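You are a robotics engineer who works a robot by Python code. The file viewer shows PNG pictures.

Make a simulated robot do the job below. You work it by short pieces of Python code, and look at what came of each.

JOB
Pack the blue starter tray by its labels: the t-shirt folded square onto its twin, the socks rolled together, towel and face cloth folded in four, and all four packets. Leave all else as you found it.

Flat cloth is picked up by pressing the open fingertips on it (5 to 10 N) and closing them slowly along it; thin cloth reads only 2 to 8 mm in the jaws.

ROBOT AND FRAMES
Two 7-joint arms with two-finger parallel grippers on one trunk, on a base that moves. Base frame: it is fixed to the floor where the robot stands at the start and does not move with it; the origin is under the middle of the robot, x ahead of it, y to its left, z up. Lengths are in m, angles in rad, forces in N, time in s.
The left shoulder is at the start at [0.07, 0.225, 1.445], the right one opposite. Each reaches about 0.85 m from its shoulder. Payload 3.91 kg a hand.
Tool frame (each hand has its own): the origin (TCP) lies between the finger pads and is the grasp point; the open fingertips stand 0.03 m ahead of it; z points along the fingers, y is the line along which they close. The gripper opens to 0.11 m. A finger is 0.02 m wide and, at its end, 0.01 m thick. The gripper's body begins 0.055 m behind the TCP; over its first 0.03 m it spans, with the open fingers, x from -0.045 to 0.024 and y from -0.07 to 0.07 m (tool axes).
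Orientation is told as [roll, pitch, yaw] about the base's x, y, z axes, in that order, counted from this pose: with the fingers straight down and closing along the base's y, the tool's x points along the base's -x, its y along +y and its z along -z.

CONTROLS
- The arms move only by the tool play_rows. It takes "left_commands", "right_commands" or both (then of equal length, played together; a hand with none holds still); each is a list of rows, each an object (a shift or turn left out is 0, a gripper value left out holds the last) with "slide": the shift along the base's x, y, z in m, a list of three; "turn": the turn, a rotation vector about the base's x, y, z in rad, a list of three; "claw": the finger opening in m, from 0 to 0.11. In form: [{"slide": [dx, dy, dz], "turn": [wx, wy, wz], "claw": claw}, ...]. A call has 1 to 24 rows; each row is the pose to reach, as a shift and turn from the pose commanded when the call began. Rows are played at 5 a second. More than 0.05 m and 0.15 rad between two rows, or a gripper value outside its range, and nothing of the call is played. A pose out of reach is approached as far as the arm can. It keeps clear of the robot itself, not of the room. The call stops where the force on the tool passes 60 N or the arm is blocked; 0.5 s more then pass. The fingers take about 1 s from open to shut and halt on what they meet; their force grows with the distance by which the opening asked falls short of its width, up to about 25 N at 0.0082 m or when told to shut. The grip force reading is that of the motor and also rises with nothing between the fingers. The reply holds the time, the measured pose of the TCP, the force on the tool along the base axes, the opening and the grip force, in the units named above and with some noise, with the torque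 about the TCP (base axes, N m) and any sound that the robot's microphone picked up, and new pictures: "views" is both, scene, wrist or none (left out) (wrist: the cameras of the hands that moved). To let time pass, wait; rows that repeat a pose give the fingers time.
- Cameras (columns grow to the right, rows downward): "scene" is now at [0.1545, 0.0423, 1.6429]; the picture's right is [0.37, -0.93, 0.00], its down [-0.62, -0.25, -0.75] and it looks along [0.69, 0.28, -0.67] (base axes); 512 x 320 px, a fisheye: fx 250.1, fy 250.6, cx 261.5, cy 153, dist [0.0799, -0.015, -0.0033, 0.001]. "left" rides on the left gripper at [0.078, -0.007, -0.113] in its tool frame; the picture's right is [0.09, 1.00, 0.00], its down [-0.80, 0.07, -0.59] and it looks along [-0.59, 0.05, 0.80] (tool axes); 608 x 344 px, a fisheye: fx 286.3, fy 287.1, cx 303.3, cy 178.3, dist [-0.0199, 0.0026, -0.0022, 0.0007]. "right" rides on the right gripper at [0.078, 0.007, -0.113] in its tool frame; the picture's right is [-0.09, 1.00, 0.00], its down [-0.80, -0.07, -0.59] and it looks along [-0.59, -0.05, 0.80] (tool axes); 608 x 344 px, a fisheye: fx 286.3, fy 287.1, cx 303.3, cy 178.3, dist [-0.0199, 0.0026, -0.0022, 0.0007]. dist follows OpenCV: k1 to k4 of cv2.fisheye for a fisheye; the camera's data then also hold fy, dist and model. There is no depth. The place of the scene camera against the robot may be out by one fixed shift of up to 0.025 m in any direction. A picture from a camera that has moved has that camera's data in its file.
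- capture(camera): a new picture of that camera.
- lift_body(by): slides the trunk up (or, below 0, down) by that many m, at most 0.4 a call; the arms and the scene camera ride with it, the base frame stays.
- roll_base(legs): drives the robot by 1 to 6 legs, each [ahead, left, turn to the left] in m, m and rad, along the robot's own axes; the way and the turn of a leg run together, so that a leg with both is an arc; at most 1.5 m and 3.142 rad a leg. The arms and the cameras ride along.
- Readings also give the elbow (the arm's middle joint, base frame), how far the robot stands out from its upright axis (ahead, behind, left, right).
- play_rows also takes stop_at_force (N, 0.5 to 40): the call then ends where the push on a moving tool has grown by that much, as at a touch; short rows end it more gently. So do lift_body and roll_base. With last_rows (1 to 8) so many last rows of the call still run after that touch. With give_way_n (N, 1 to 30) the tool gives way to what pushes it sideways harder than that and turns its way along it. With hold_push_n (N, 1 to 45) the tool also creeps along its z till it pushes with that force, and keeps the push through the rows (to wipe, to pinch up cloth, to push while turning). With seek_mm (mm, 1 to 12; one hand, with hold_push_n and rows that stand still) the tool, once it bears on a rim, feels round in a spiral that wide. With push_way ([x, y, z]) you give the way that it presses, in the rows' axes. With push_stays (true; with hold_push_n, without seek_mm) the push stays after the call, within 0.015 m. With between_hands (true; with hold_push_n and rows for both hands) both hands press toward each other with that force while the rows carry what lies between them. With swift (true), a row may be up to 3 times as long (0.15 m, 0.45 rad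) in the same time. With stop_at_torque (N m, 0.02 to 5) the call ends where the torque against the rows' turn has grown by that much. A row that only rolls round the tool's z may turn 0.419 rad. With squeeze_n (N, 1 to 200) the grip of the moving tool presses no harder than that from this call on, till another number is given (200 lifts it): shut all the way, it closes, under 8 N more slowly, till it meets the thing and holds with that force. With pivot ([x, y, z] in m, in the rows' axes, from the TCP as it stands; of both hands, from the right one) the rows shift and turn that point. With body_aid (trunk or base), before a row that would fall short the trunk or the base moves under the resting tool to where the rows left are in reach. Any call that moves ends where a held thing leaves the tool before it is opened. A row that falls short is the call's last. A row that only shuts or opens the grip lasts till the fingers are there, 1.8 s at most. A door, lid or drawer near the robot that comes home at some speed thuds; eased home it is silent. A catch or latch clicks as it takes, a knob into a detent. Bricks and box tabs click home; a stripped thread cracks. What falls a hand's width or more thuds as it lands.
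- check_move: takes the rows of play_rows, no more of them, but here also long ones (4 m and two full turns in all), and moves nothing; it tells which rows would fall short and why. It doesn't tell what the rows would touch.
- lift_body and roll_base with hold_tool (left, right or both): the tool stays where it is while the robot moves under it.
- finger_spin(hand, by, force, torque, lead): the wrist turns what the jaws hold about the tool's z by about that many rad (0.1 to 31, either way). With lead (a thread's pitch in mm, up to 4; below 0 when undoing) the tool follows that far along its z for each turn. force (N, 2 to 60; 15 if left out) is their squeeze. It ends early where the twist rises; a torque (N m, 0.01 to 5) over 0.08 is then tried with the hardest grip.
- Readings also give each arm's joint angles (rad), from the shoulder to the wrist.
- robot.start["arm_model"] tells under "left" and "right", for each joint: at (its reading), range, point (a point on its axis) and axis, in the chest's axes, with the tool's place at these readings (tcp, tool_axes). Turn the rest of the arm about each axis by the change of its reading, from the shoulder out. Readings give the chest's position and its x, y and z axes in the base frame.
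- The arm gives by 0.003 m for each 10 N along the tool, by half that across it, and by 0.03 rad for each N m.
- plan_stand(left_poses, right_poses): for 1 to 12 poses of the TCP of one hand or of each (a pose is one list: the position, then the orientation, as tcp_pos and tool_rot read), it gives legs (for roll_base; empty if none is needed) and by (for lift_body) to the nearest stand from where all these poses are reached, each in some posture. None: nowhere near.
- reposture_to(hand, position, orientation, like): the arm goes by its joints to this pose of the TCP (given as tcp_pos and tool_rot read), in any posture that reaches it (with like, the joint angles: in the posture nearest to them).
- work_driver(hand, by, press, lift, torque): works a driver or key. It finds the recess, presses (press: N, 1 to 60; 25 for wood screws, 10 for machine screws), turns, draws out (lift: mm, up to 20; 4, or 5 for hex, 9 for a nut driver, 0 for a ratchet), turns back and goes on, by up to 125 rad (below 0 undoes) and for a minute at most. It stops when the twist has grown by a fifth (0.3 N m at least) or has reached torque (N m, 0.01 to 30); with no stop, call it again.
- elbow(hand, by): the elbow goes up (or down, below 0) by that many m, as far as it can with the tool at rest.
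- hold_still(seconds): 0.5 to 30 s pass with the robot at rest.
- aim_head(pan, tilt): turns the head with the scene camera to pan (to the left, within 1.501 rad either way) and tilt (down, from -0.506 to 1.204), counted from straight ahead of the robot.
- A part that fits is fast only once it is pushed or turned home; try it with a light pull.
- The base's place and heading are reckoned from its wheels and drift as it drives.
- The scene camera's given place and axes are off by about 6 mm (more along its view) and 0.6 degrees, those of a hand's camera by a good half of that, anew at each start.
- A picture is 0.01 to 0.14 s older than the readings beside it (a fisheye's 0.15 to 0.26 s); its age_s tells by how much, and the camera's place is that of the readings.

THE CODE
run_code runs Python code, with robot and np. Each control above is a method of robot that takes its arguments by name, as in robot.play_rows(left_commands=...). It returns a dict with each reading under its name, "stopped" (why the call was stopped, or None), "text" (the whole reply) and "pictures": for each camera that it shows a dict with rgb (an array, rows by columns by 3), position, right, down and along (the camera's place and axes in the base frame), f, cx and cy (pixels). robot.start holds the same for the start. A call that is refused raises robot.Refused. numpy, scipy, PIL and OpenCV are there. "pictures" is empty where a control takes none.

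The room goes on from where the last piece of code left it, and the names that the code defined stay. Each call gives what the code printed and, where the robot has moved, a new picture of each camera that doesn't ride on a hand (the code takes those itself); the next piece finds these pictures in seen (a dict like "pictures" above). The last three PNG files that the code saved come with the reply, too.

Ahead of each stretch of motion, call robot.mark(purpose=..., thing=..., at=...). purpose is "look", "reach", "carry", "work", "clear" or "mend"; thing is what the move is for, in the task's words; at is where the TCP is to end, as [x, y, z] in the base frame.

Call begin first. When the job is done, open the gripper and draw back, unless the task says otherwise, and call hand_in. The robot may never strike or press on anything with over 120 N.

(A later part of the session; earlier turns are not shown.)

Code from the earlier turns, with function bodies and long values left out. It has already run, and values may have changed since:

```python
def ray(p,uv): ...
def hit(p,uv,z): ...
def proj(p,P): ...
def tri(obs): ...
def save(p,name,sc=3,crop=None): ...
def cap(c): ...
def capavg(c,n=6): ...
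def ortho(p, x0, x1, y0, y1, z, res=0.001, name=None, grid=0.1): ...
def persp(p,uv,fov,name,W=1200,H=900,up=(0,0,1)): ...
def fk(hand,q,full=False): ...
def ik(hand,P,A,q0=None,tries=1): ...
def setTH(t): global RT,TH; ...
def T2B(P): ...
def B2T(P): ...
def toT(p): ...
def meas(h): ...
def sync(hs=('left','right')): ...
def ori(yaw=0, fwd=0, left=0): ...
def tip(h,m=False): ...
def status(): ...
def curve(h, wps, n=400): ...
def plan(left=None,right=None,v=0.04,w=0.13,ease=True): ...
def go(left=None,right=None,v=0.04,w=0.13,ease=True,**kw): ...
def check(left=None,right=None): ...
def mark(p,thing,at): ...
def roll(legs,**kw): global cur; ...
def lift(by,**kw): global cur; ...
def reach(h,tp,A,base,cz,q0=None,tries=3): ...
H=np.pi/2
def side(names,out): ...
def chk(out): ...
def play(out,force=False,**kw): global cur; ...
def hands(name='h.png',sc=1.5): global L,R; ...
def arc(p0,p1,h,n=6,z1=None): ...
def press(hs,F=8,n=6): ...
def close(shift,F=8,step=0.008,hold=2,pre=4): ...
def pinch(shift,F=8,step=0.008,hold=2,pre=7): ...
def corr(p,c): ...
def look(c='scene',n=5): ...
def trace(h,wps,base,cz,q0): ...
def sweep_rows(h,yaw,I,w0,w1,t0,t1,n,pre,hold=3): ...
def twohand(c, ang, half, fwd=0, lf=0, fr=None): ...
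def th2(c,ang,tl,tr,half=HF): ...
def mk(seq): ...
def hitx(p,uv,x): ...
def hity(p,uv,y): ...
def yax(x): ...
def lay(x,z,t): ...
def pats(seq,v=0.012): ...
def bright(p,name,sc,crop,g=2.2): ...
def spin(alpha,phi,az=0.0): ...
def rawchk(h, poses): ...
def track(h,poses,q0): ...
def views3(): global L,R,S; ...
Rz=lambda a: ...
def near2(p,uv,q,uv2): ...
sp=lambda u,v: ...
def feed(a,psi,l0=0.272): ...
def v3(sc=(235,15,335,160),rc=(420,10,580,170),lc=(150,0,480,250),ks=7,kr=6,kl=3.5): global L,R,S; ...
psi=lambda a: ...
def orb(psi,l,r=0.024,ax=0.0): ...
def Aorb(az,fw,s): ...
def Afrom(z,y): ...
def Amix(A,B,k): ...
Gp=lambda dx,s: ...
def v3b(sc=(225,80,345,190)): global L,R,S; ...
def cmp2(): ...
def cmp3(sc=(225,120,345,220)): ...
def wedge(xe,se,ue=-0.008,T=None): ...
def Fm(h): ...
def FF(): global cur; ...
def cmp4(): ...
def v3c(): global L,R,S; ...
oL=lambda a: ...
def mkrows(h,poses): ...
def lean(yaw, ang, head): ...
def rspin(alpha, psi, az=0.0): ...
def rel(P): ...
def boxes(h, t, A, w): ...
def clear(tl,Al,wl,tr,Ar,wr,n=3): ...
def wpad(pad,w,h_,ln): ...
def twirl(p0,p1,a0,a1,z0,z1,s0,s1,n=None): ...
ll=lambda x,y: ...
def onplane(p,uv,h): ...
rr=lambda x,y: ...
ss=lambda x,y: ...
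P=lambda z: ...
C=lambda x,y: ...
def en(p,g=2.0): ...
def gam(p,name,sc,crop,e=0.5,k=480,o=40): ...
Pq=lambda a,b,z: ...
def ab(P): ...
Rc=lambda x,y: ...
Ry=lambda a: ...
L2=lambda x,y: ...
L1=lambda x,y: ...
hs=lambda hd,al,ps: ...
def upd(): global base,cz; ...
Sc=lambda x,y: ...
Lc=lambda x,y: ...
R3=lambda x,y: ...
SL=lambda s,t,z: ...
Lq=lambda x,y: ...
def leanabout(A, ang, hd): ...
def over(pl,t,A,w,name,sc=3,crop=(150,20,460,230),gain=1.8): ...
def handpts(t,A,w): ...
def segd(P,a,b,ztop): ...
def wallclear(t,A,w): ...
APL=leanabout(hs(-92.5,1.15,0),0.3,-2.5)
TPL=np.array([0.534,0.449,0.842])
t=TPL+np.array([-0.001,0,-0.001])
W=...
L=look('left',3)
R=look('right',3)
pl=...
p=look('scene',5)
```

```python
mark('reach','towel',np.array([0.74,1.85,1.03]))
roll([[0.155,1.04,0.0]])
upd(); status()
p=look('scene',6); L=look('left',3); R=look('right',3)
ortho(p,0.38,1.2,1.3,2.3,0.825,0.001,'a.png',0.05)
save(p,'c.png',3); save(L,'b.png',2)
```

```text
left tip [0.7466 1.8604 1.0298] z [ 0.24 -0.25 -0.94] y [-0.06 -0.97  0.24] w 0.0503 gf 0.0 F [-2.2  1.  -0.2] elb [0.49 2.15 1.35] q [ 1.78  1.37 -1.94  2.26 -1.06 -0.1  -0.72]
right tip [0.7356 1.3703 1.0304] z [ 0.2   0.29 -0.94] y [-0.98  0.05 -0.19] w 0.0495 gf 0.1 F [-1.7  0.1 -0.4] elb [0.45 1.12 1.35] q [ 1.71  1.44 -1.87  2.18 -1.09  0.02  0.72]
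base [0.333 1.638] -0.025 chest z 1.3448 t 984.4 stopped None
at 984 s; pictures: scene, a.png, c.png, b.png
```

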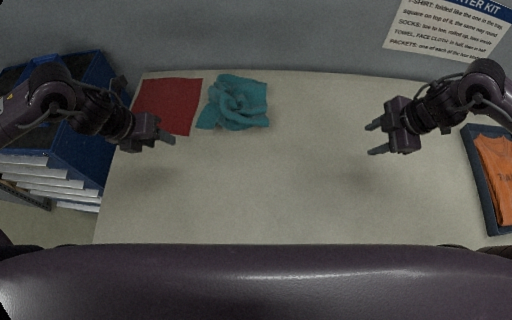

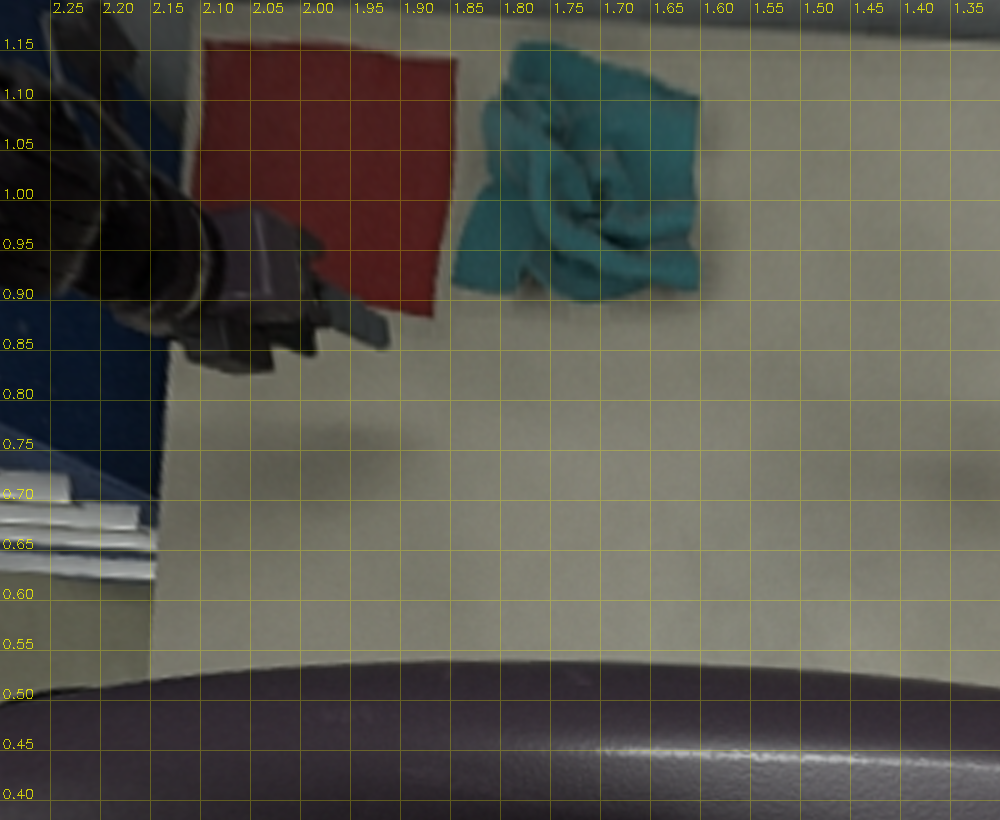

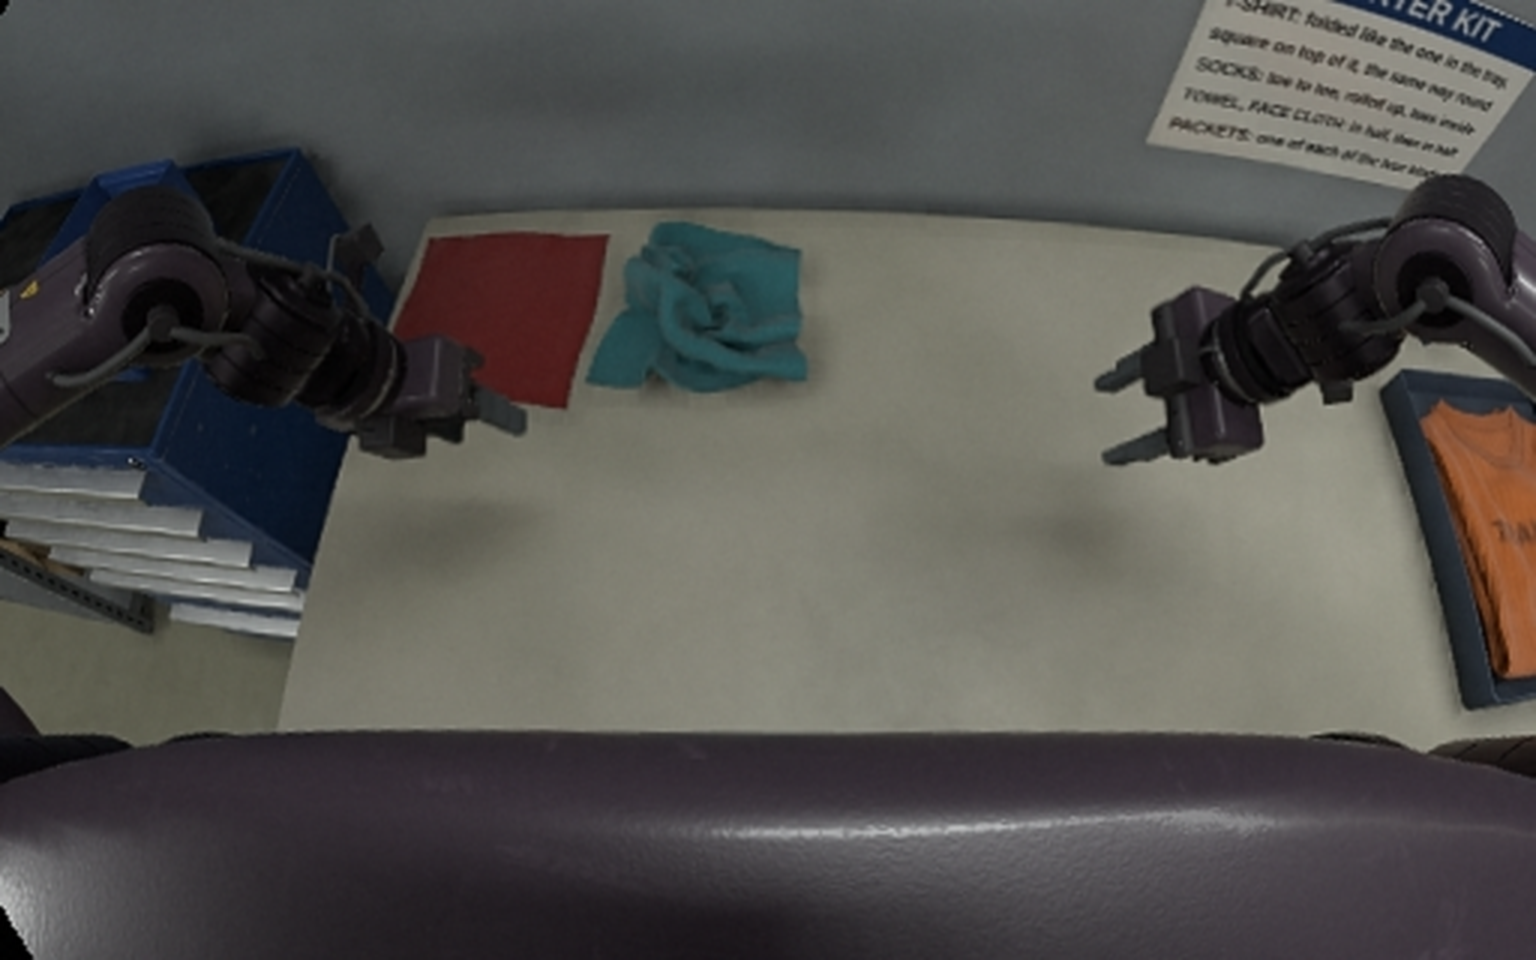

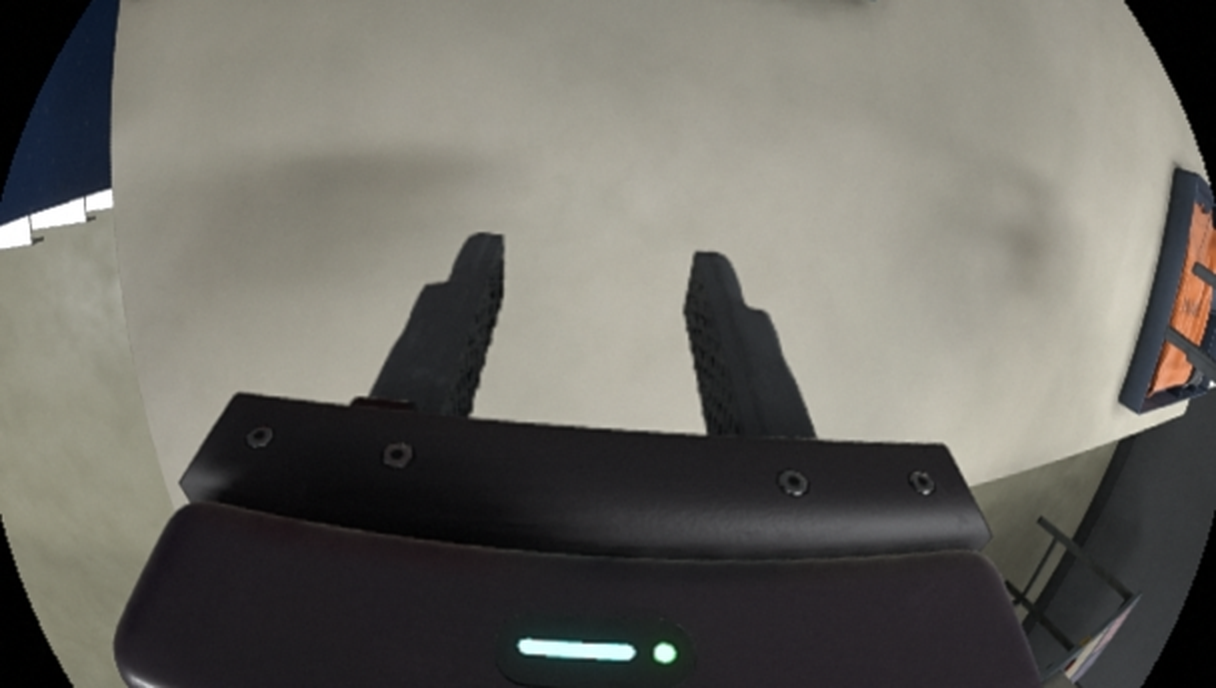

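```python
p=look('scene',10)
from PIL import Image, ImageOps
import cv2
def enh(p,name,sc,crop,lo=1,hi=99,ch=None):
    a=p['rgb'].astype(float)
    if crop: a=a[crop[1]:crop[3],crop[0]:crop[2]]
    a=cv2.resize(a,None,fx=sc,fy=sc,interpolation=cv2.INTER_CUBIC)
    g=a[...,1]+a[...,2]
    m=(a[...,1]-a[...,0]>12)
    l,h=np.percentile(g[m],[lo,hi])
    v=np.clip((g-l)/(h-l),0,1)*230+10
    out=np.where(m[...,None],np.stack([v*0.6,v,v],-1),a*0.8+np.array([50,20,20]))
    Image.fromarray(np.clip(out,0,255).astype(np.uint8)).save(name)
enh(p,'a.png',12,(188,68,280,138))
gam(p,'b.png',12,(188,68,280,138),e=0.8,k=600,o=10)
```

```text
at 984 s; pictures: a.png, b.png
```

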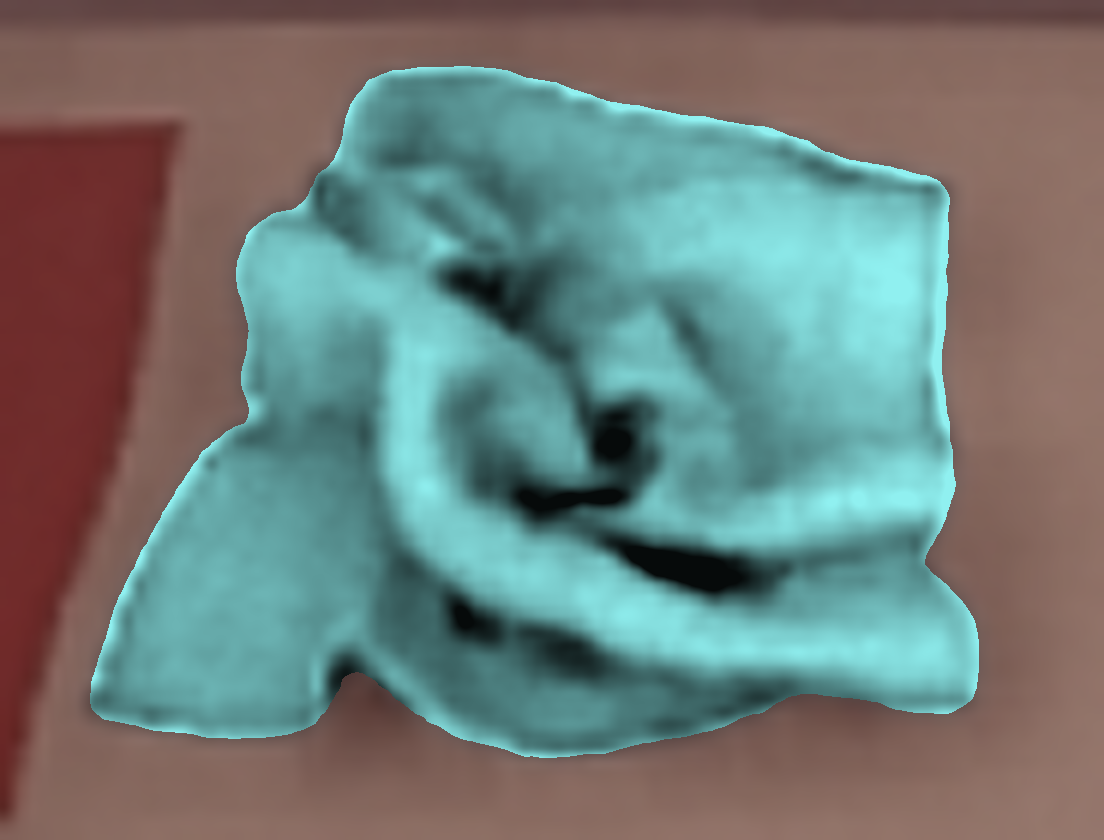

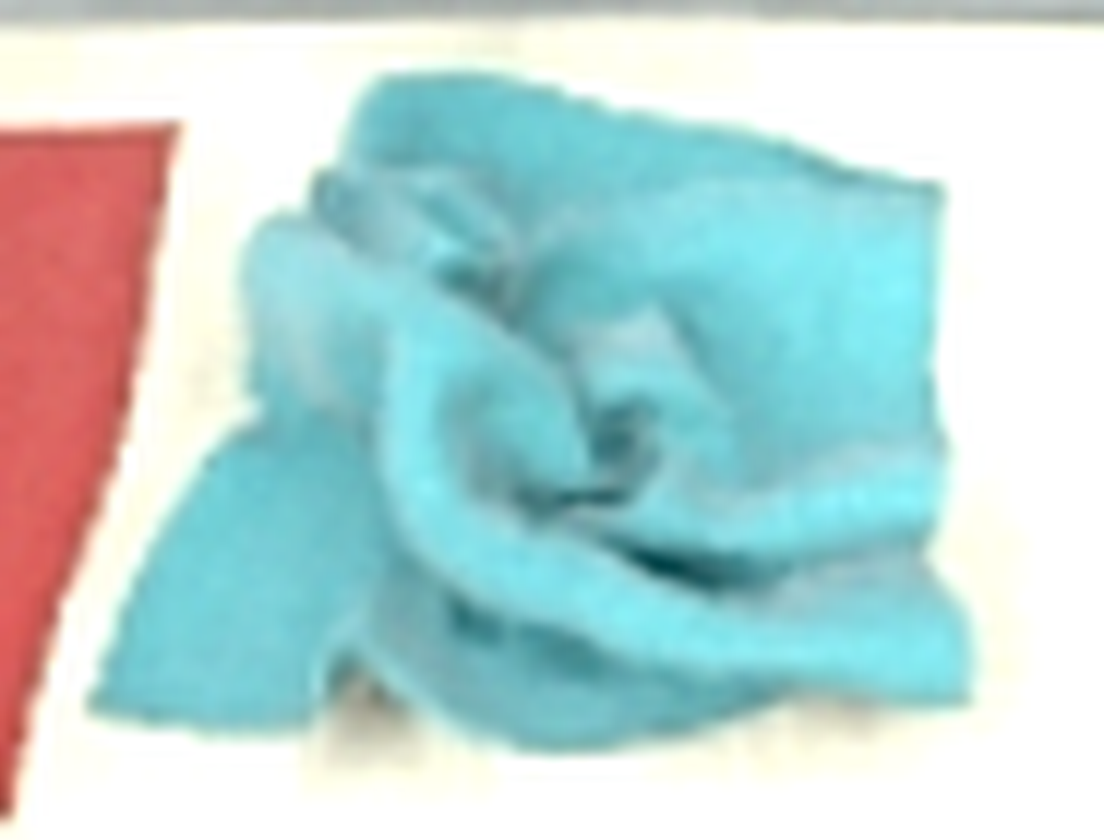

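```python
AL=ori(3*H,0.15,-0.1); AR=ori(H,0.15,0.15)
pl=plan(left=[(np.array([0.90,1.85,0.94]),AL,0.045)],right=[(np.array([0.90,1.57,0.93]),AR,0.045)],v=0.04,w=0.14)
print(chk(pl),len(pl['left']))
mark('reach','towel',np.array([0.92,1.83,0.83]))
play(pl); status()
L=look('left',4); R=look('right',4)
save(L,'b.png',3); save(R,'c.png',3)
```

```text
every row is in reach 13
left tip [0.9003 1.8488 0.9397] z [ 0.15 -0.1  -0.98] y [0.99 0.   0.15] w 0.0464 gf 0.1 F [-1.6  1.7 -0.3] elb [0.64 2.05 1.32] q [ 1.48  0.77 -1.81  1.47 -1.08 -0.06  0.72]
right tip [0.9005 1.5681 0.9287] z [ 0.15  0.15 -0.98] y [-0.99  0.02 -0.15] w 0.0468 gf 0.0 F [-1.4 -0.8  1.6] elb [0.68 1.32 1.31] q [ 1.48  0.36 -1.87  1.32 -1.02 -0.04  0.94]
base [0.333 1.638] -0.025 chest z 1.3456 t 988.2 stopped None
EXTRA ["left joints allow a turn about the tool's z of: [4.014, -2.443]", "right joints allow a turn about the tool's z of: [2.443, -4.363]"]
at 988 s; pictures: scene, b.png, c.png
```

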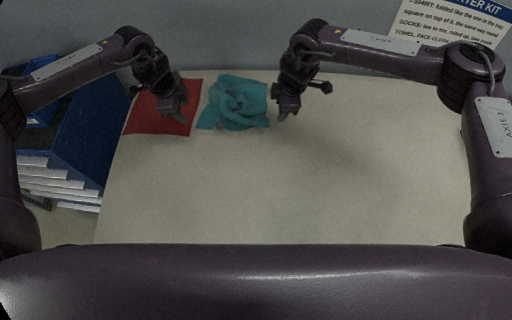

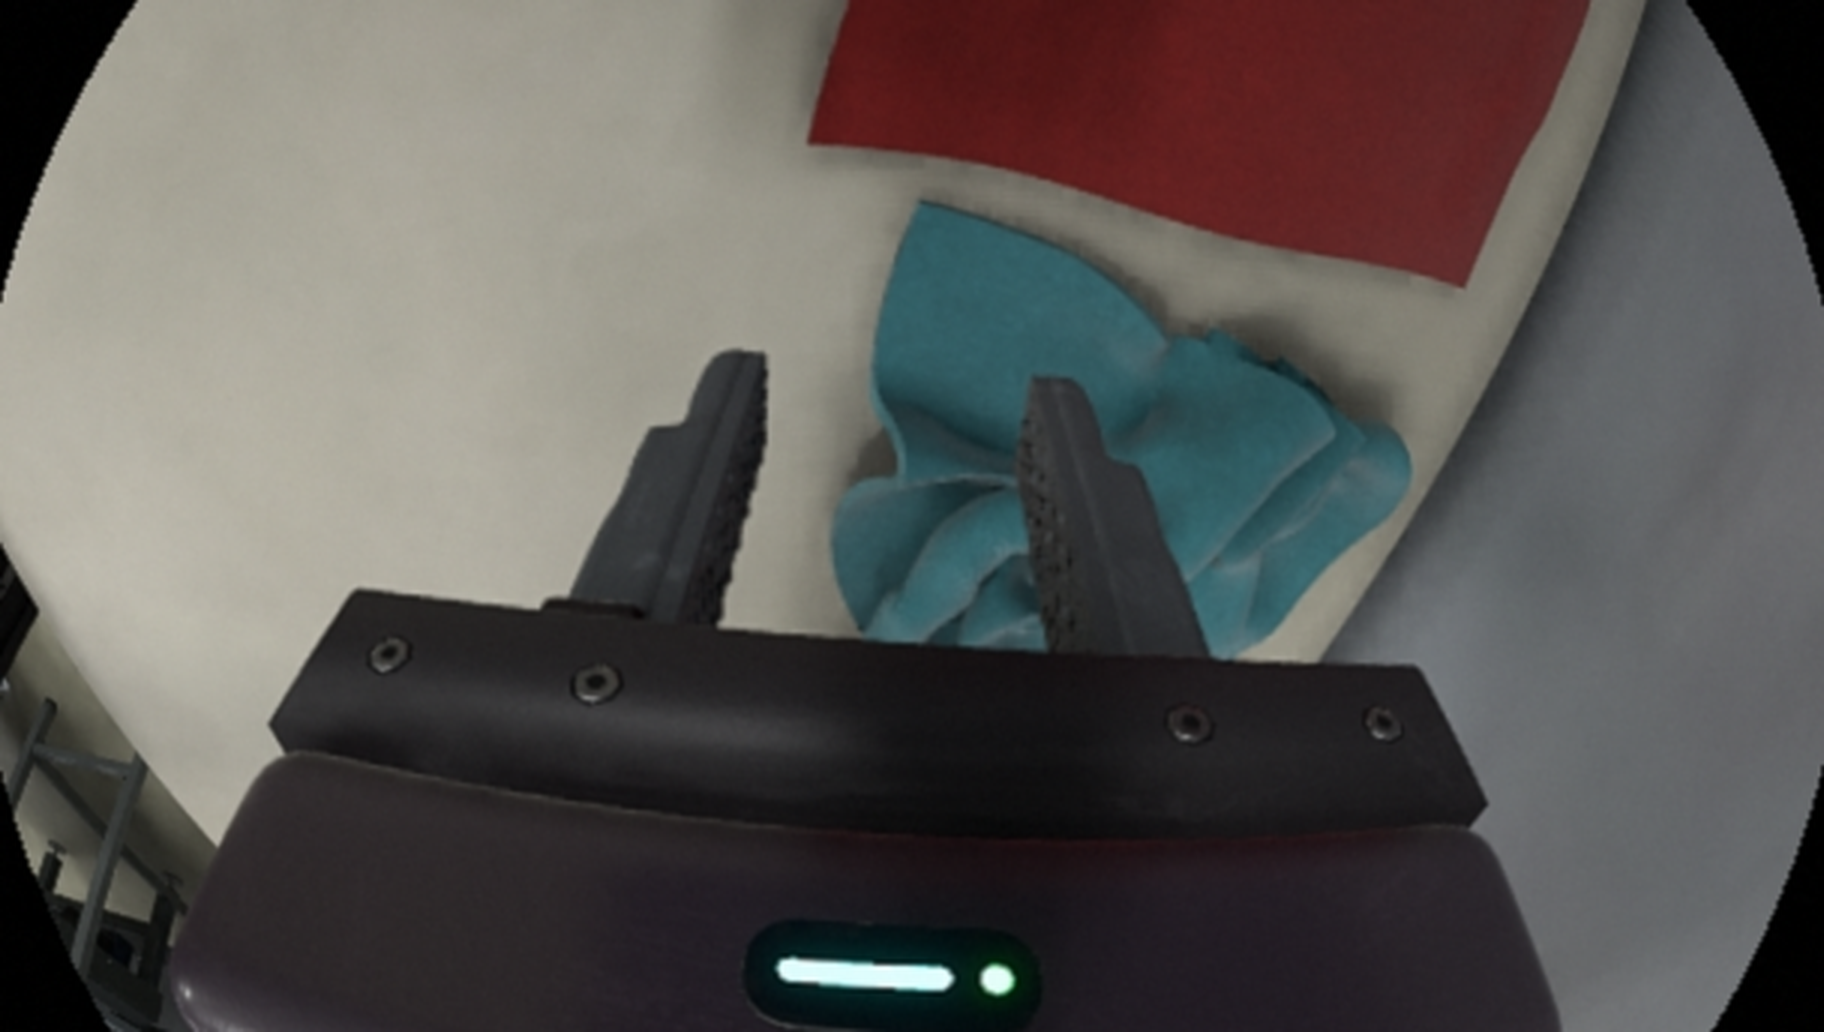

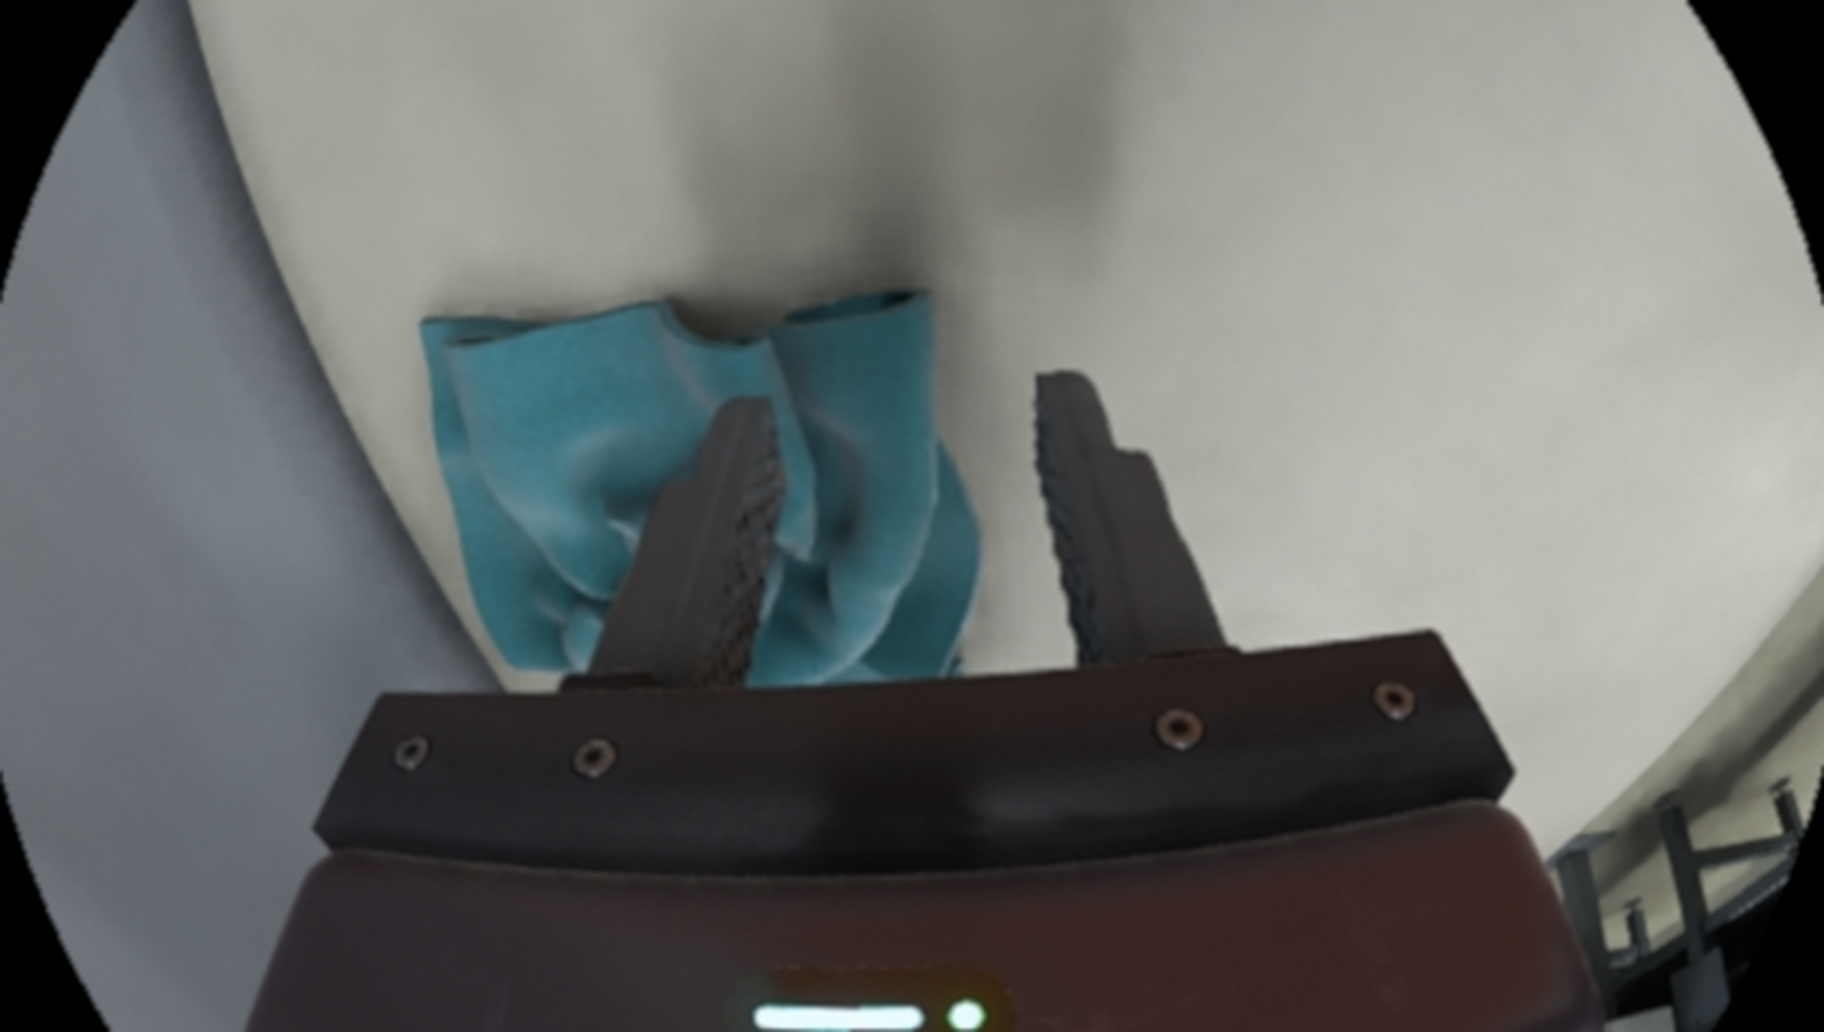

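```python
for uv,z in [((425,320),0.822),((545,325),0.825),((447,345),0.84),((660,302),0.835),((740,342),0.86),((775,328),0.835),((930,292),0.835),((790,320),0.822),((940,440),0.825),((980,540),0.825)]:
    print(uv,hit(R,(uv[0]/3,uv[1]/3),z).round(3))
for uv,z in [((920,202),0.822),((875,380),0.822),((900,470),0.85),((835,520),0.83),((1170,345),0.825),((1215,330),0.822),((1280,358),0.822),((810,143),0.82),((1467,287),0.82)]:
    print('L',uv,hit(L,(uv[0]/3,uv[1]/3),z).round(3))
enh(R,'a.png',7,(125,85,335,235)); enh(L,'b.png',6,(265,55,480,230))
```

```text
(425, 320) [[1.11  1.596 0.822]]
(545, 325) [[1.051 1.603 0.825]]
(447, 345) [[1.086 1.598 0.84 ]]
(660, 302) [[0.997 1.592 0.835]]
(740, 342) [[0.961 1.593 0.86 ]]
(775, 328) [[0.96  1.604 0.835]]
(930, 292) [[0.91  1.593 0.835]]
(790, 320) [[0.959 1.609 0.822]]
(940, 440) [[0.913 1.658 0.825]]
(980, 540) [[0.901 1.707 0.825]]
L (920, 202) [[0.921 1.851 0.822]]
L (875, 380) [[0.912 1.785 0.822]]
L (900, 470) [[0.919 1.767 0.85 ]]
L (835, 520) [[0.9   1.728 0.83 ]]
L (1170, 345) [[1.017 1.805 0.825]]
L (1215, 330) [[1.036 1.811 0.822]]
L (1280, 358) [[1.069 1.801 0.822]]
L (810, 143) [[0.887 1.868 0.82 ]]
L (1467, 287) [[1.156 1.844 0.82 ]]
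at 988 s; pictures: a.png, b.png
```

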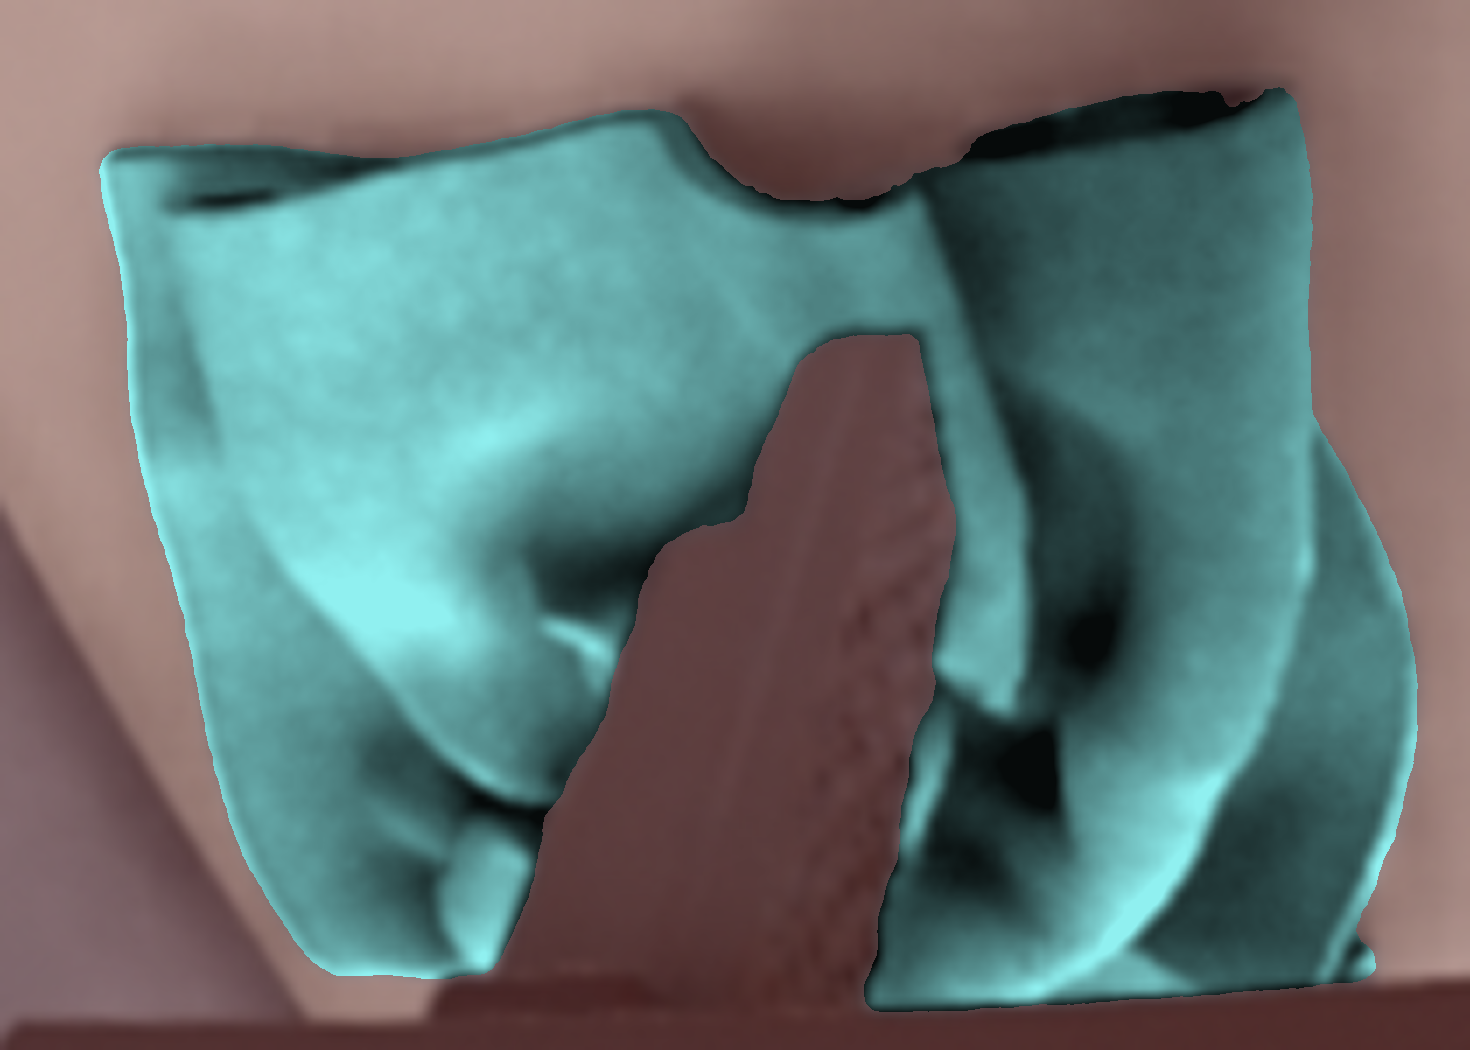

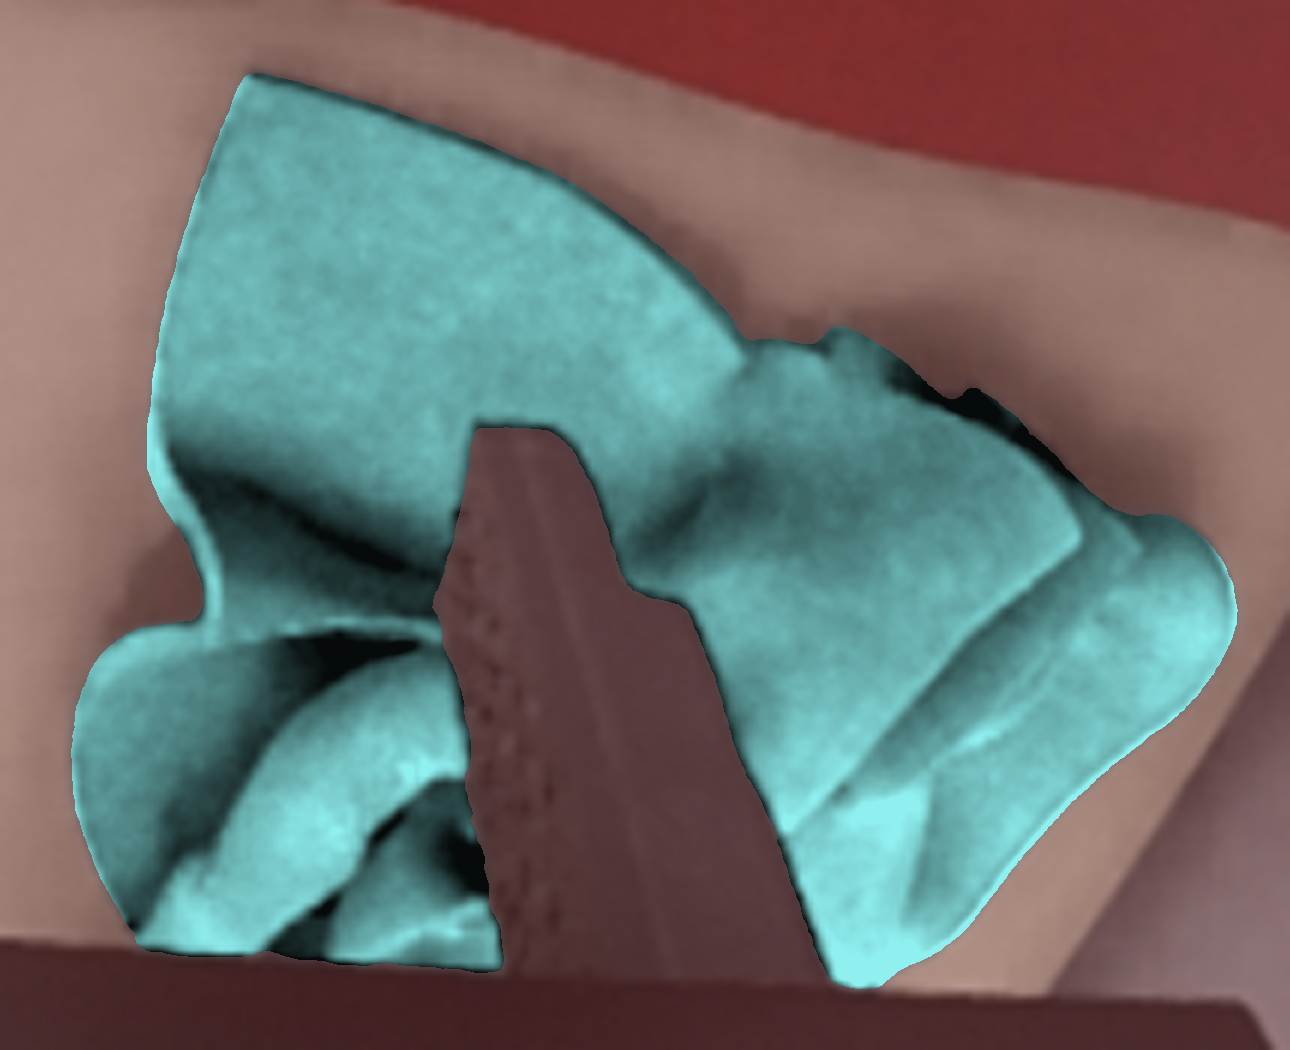

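```python
AL=ori(3*H,0.06,-0.12); AR=ori(H+0.2,0.10,0.15)
TA=np.array([0.940,1.826,0.823]); TE=np.array([0.908,1.70,0.823])
over(L,TA,AL,0.04,'a.png',5,(250,50,450,230))
over(R,TE,AR,0.04,'b.png',5,(200,80,400,240))
over(p,TE,AR,0.04,'c.png',10,(188,68,280,138))
print(clear(TA,AL,0.04,TE,AR,0.04,3))
```

```text
[(0.048, 'Lbody', 'Rbody'), (0.064, 'Lwrist', 'Rbody'), (0.071, 'Lbody', 'Rwrist')]
at 988 s; pictures: a.png, b.png, c.png
```

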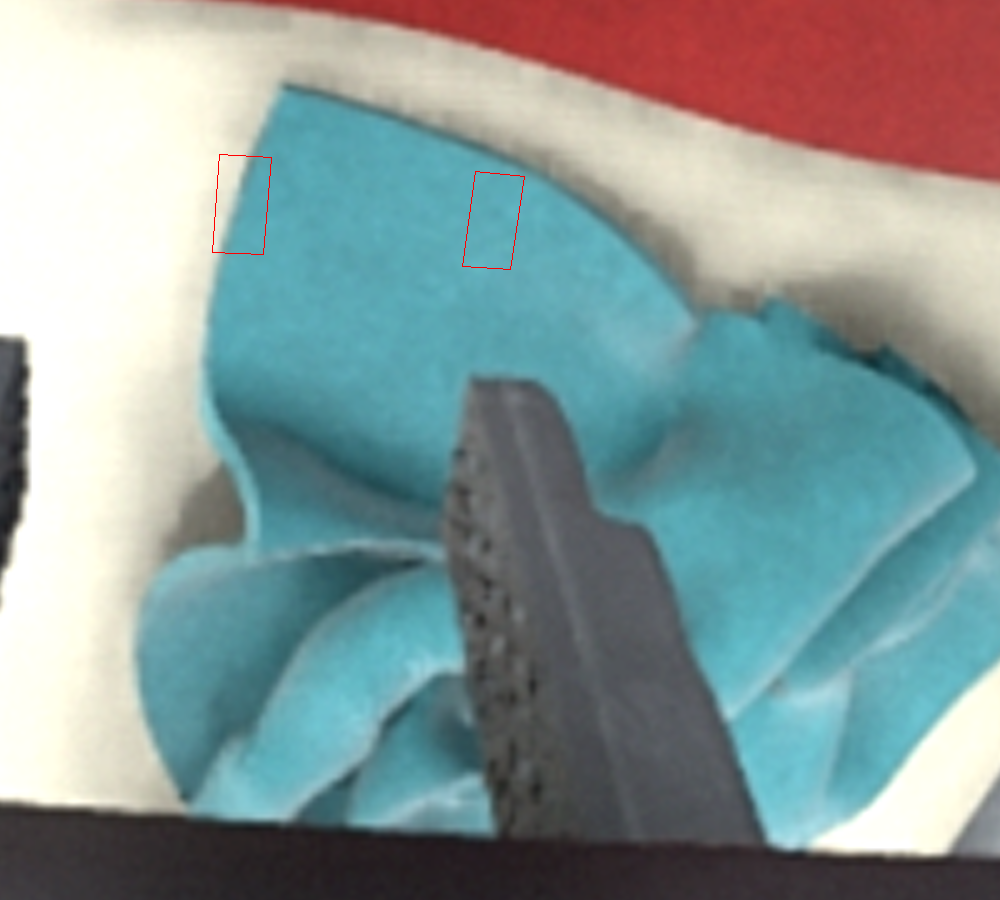

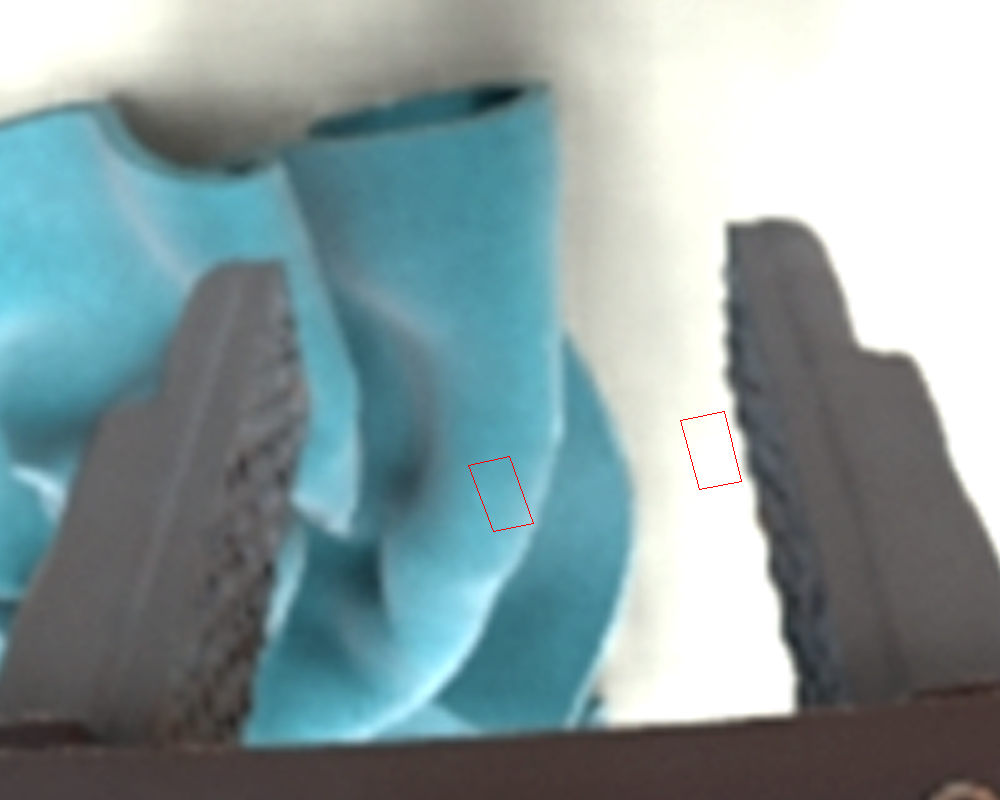

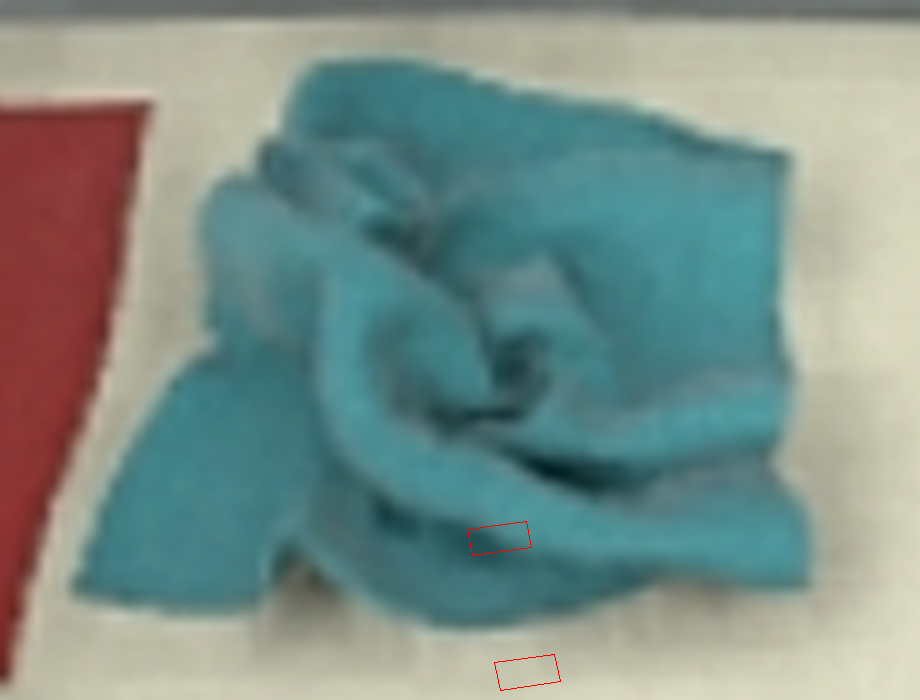

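```python
AL=ori(3*H,0.05,-0.13); AR=ori(H+0.1,0.08,0.15)
TA=np.array([0.941,1.827,0.829]); TE=np.array([0.903,1.712,0.832])
print(clear(TA,AL,0.04,TE,AR,0.034,3))
mark('reach','towel',TA)
go(left=[(TA+[-0.005,0.005,0.05],AL,0.04),(TA,AL,0.04)],right=[(TE+[-0.018,-0.012,0.055],AR,0.034),(TE,AR,0.034)],v=0.03)
status()
L=look('left',3); R=look('right',3)
bright(L,'b.png',4,(170,20,450,230),1.6); bright(R,'c.png',4,(170,20,450,230),1.6)
```

```text
[(0.044, 'Lbody', 'Rbody'), (0.06, 'Lwrist', 'Rbody'), (0.065, 'Lbody', 'Rwrist')]
left tip [0.9423 1.8263 0.8283] z [ 0.05 -0.13 -0.99] y [1.   0.   0.05] w 0.0406 gf 0.0 F [-0.8  1.   1.6] elb [0.68 1.95 1.26] q [ 1.28  0.38 -1.9   0.81 -0.95  0.18  0.54]
right tip [0.9029 1.7098 0.8318] z [ 0.08  0.15 -0.99] y [-0.99 -0.09 -0.09] w 0.0347 gf 0.1 F [-1.4 -0.1  1.3] elb [0.63 1.48 1.17] q [ 0.86 -0.22 -0.7   0.5  -0.88 -0.95 -0.22]
base [0.333 1.638] -0.025 chest z 1.3454 t 993.5 stopped None
EXTRA ["left joints allow a turn about the tool's z of: [4.014, -6.283]", "right joints allow a turn about the tool's z of: [0.873, -2.269]"]
at 994 s; pictures: scene, b.png, c.png
```

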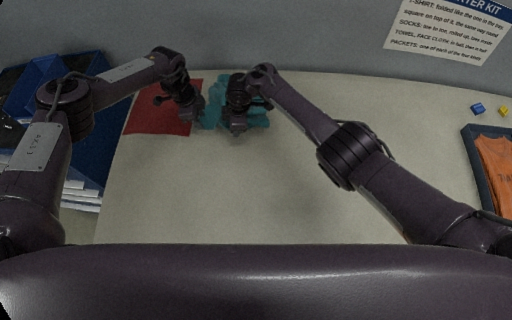

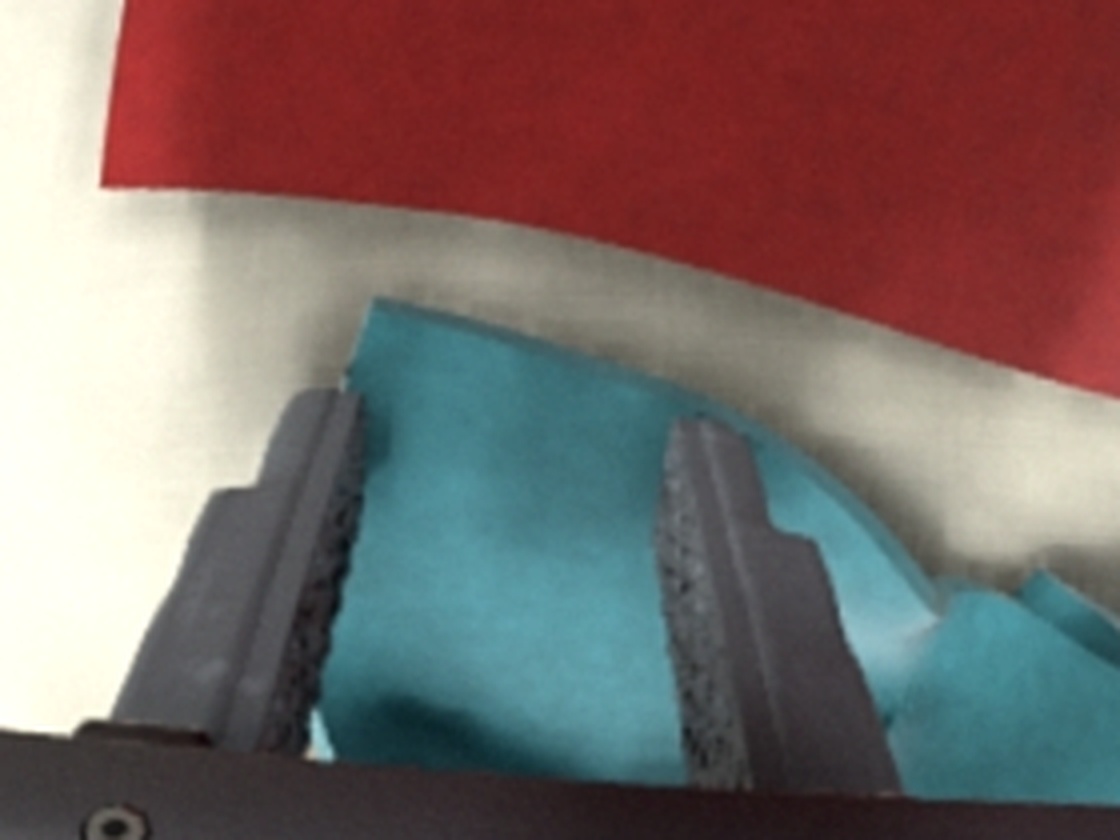

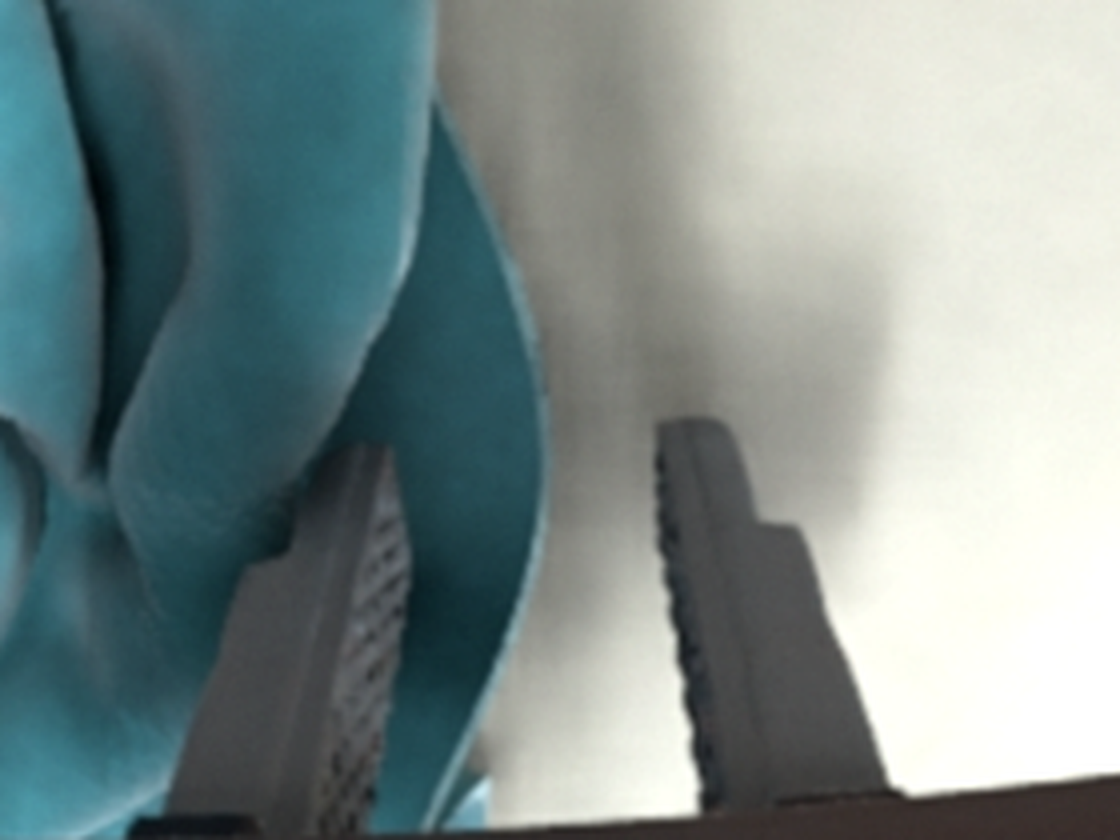

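```python
mark('work','towel',TA)
r=pinch({'left':np.zeros(3),'right':np.zeros(3)},F=6,pre=5)
status()
L=look('left',3); R=look('right',3)
bright(L,'b.png',4,(170,20,450,230),1.6); bright(R,'c.png',4,(170,20,450,230),1.6)
```

```text
left tip [0.9426 1.8254 0.8245] z [ 0.05 -0.13 -0.99] y [1.   0.   0.05] w 0.0031 gf 25.1 F [-2.   1.9  5.9] elb [0.68 1.94 1.25] q [ 1.27  0.36 -1.91  0.76 -0.95  0.2   0.52]
right tip [0.9045 1.7108 0.8241] z [ 0.08  0.15 -0.99] y [-0.99 -0.1  -0.1 ] w 0.0035 gf 18.7 F [ 1.  -1.6  6.2] elb [0.63 1.49 1.17] q [ 0.88 -0.25 -0.71  0.43 -0.83 -0.92 -0.27]
base [0.333 1.638] -0.025 chest z 1.3455 t 998.3 stopped None
EXTRA ["left joints allow a turn about the tool's z of: [4.014, -6.283]", "right joints allow a turn about the tool's z of: [0.873, -1.396]"]
at 998 s; pictures: scene, b.png, c.png
```

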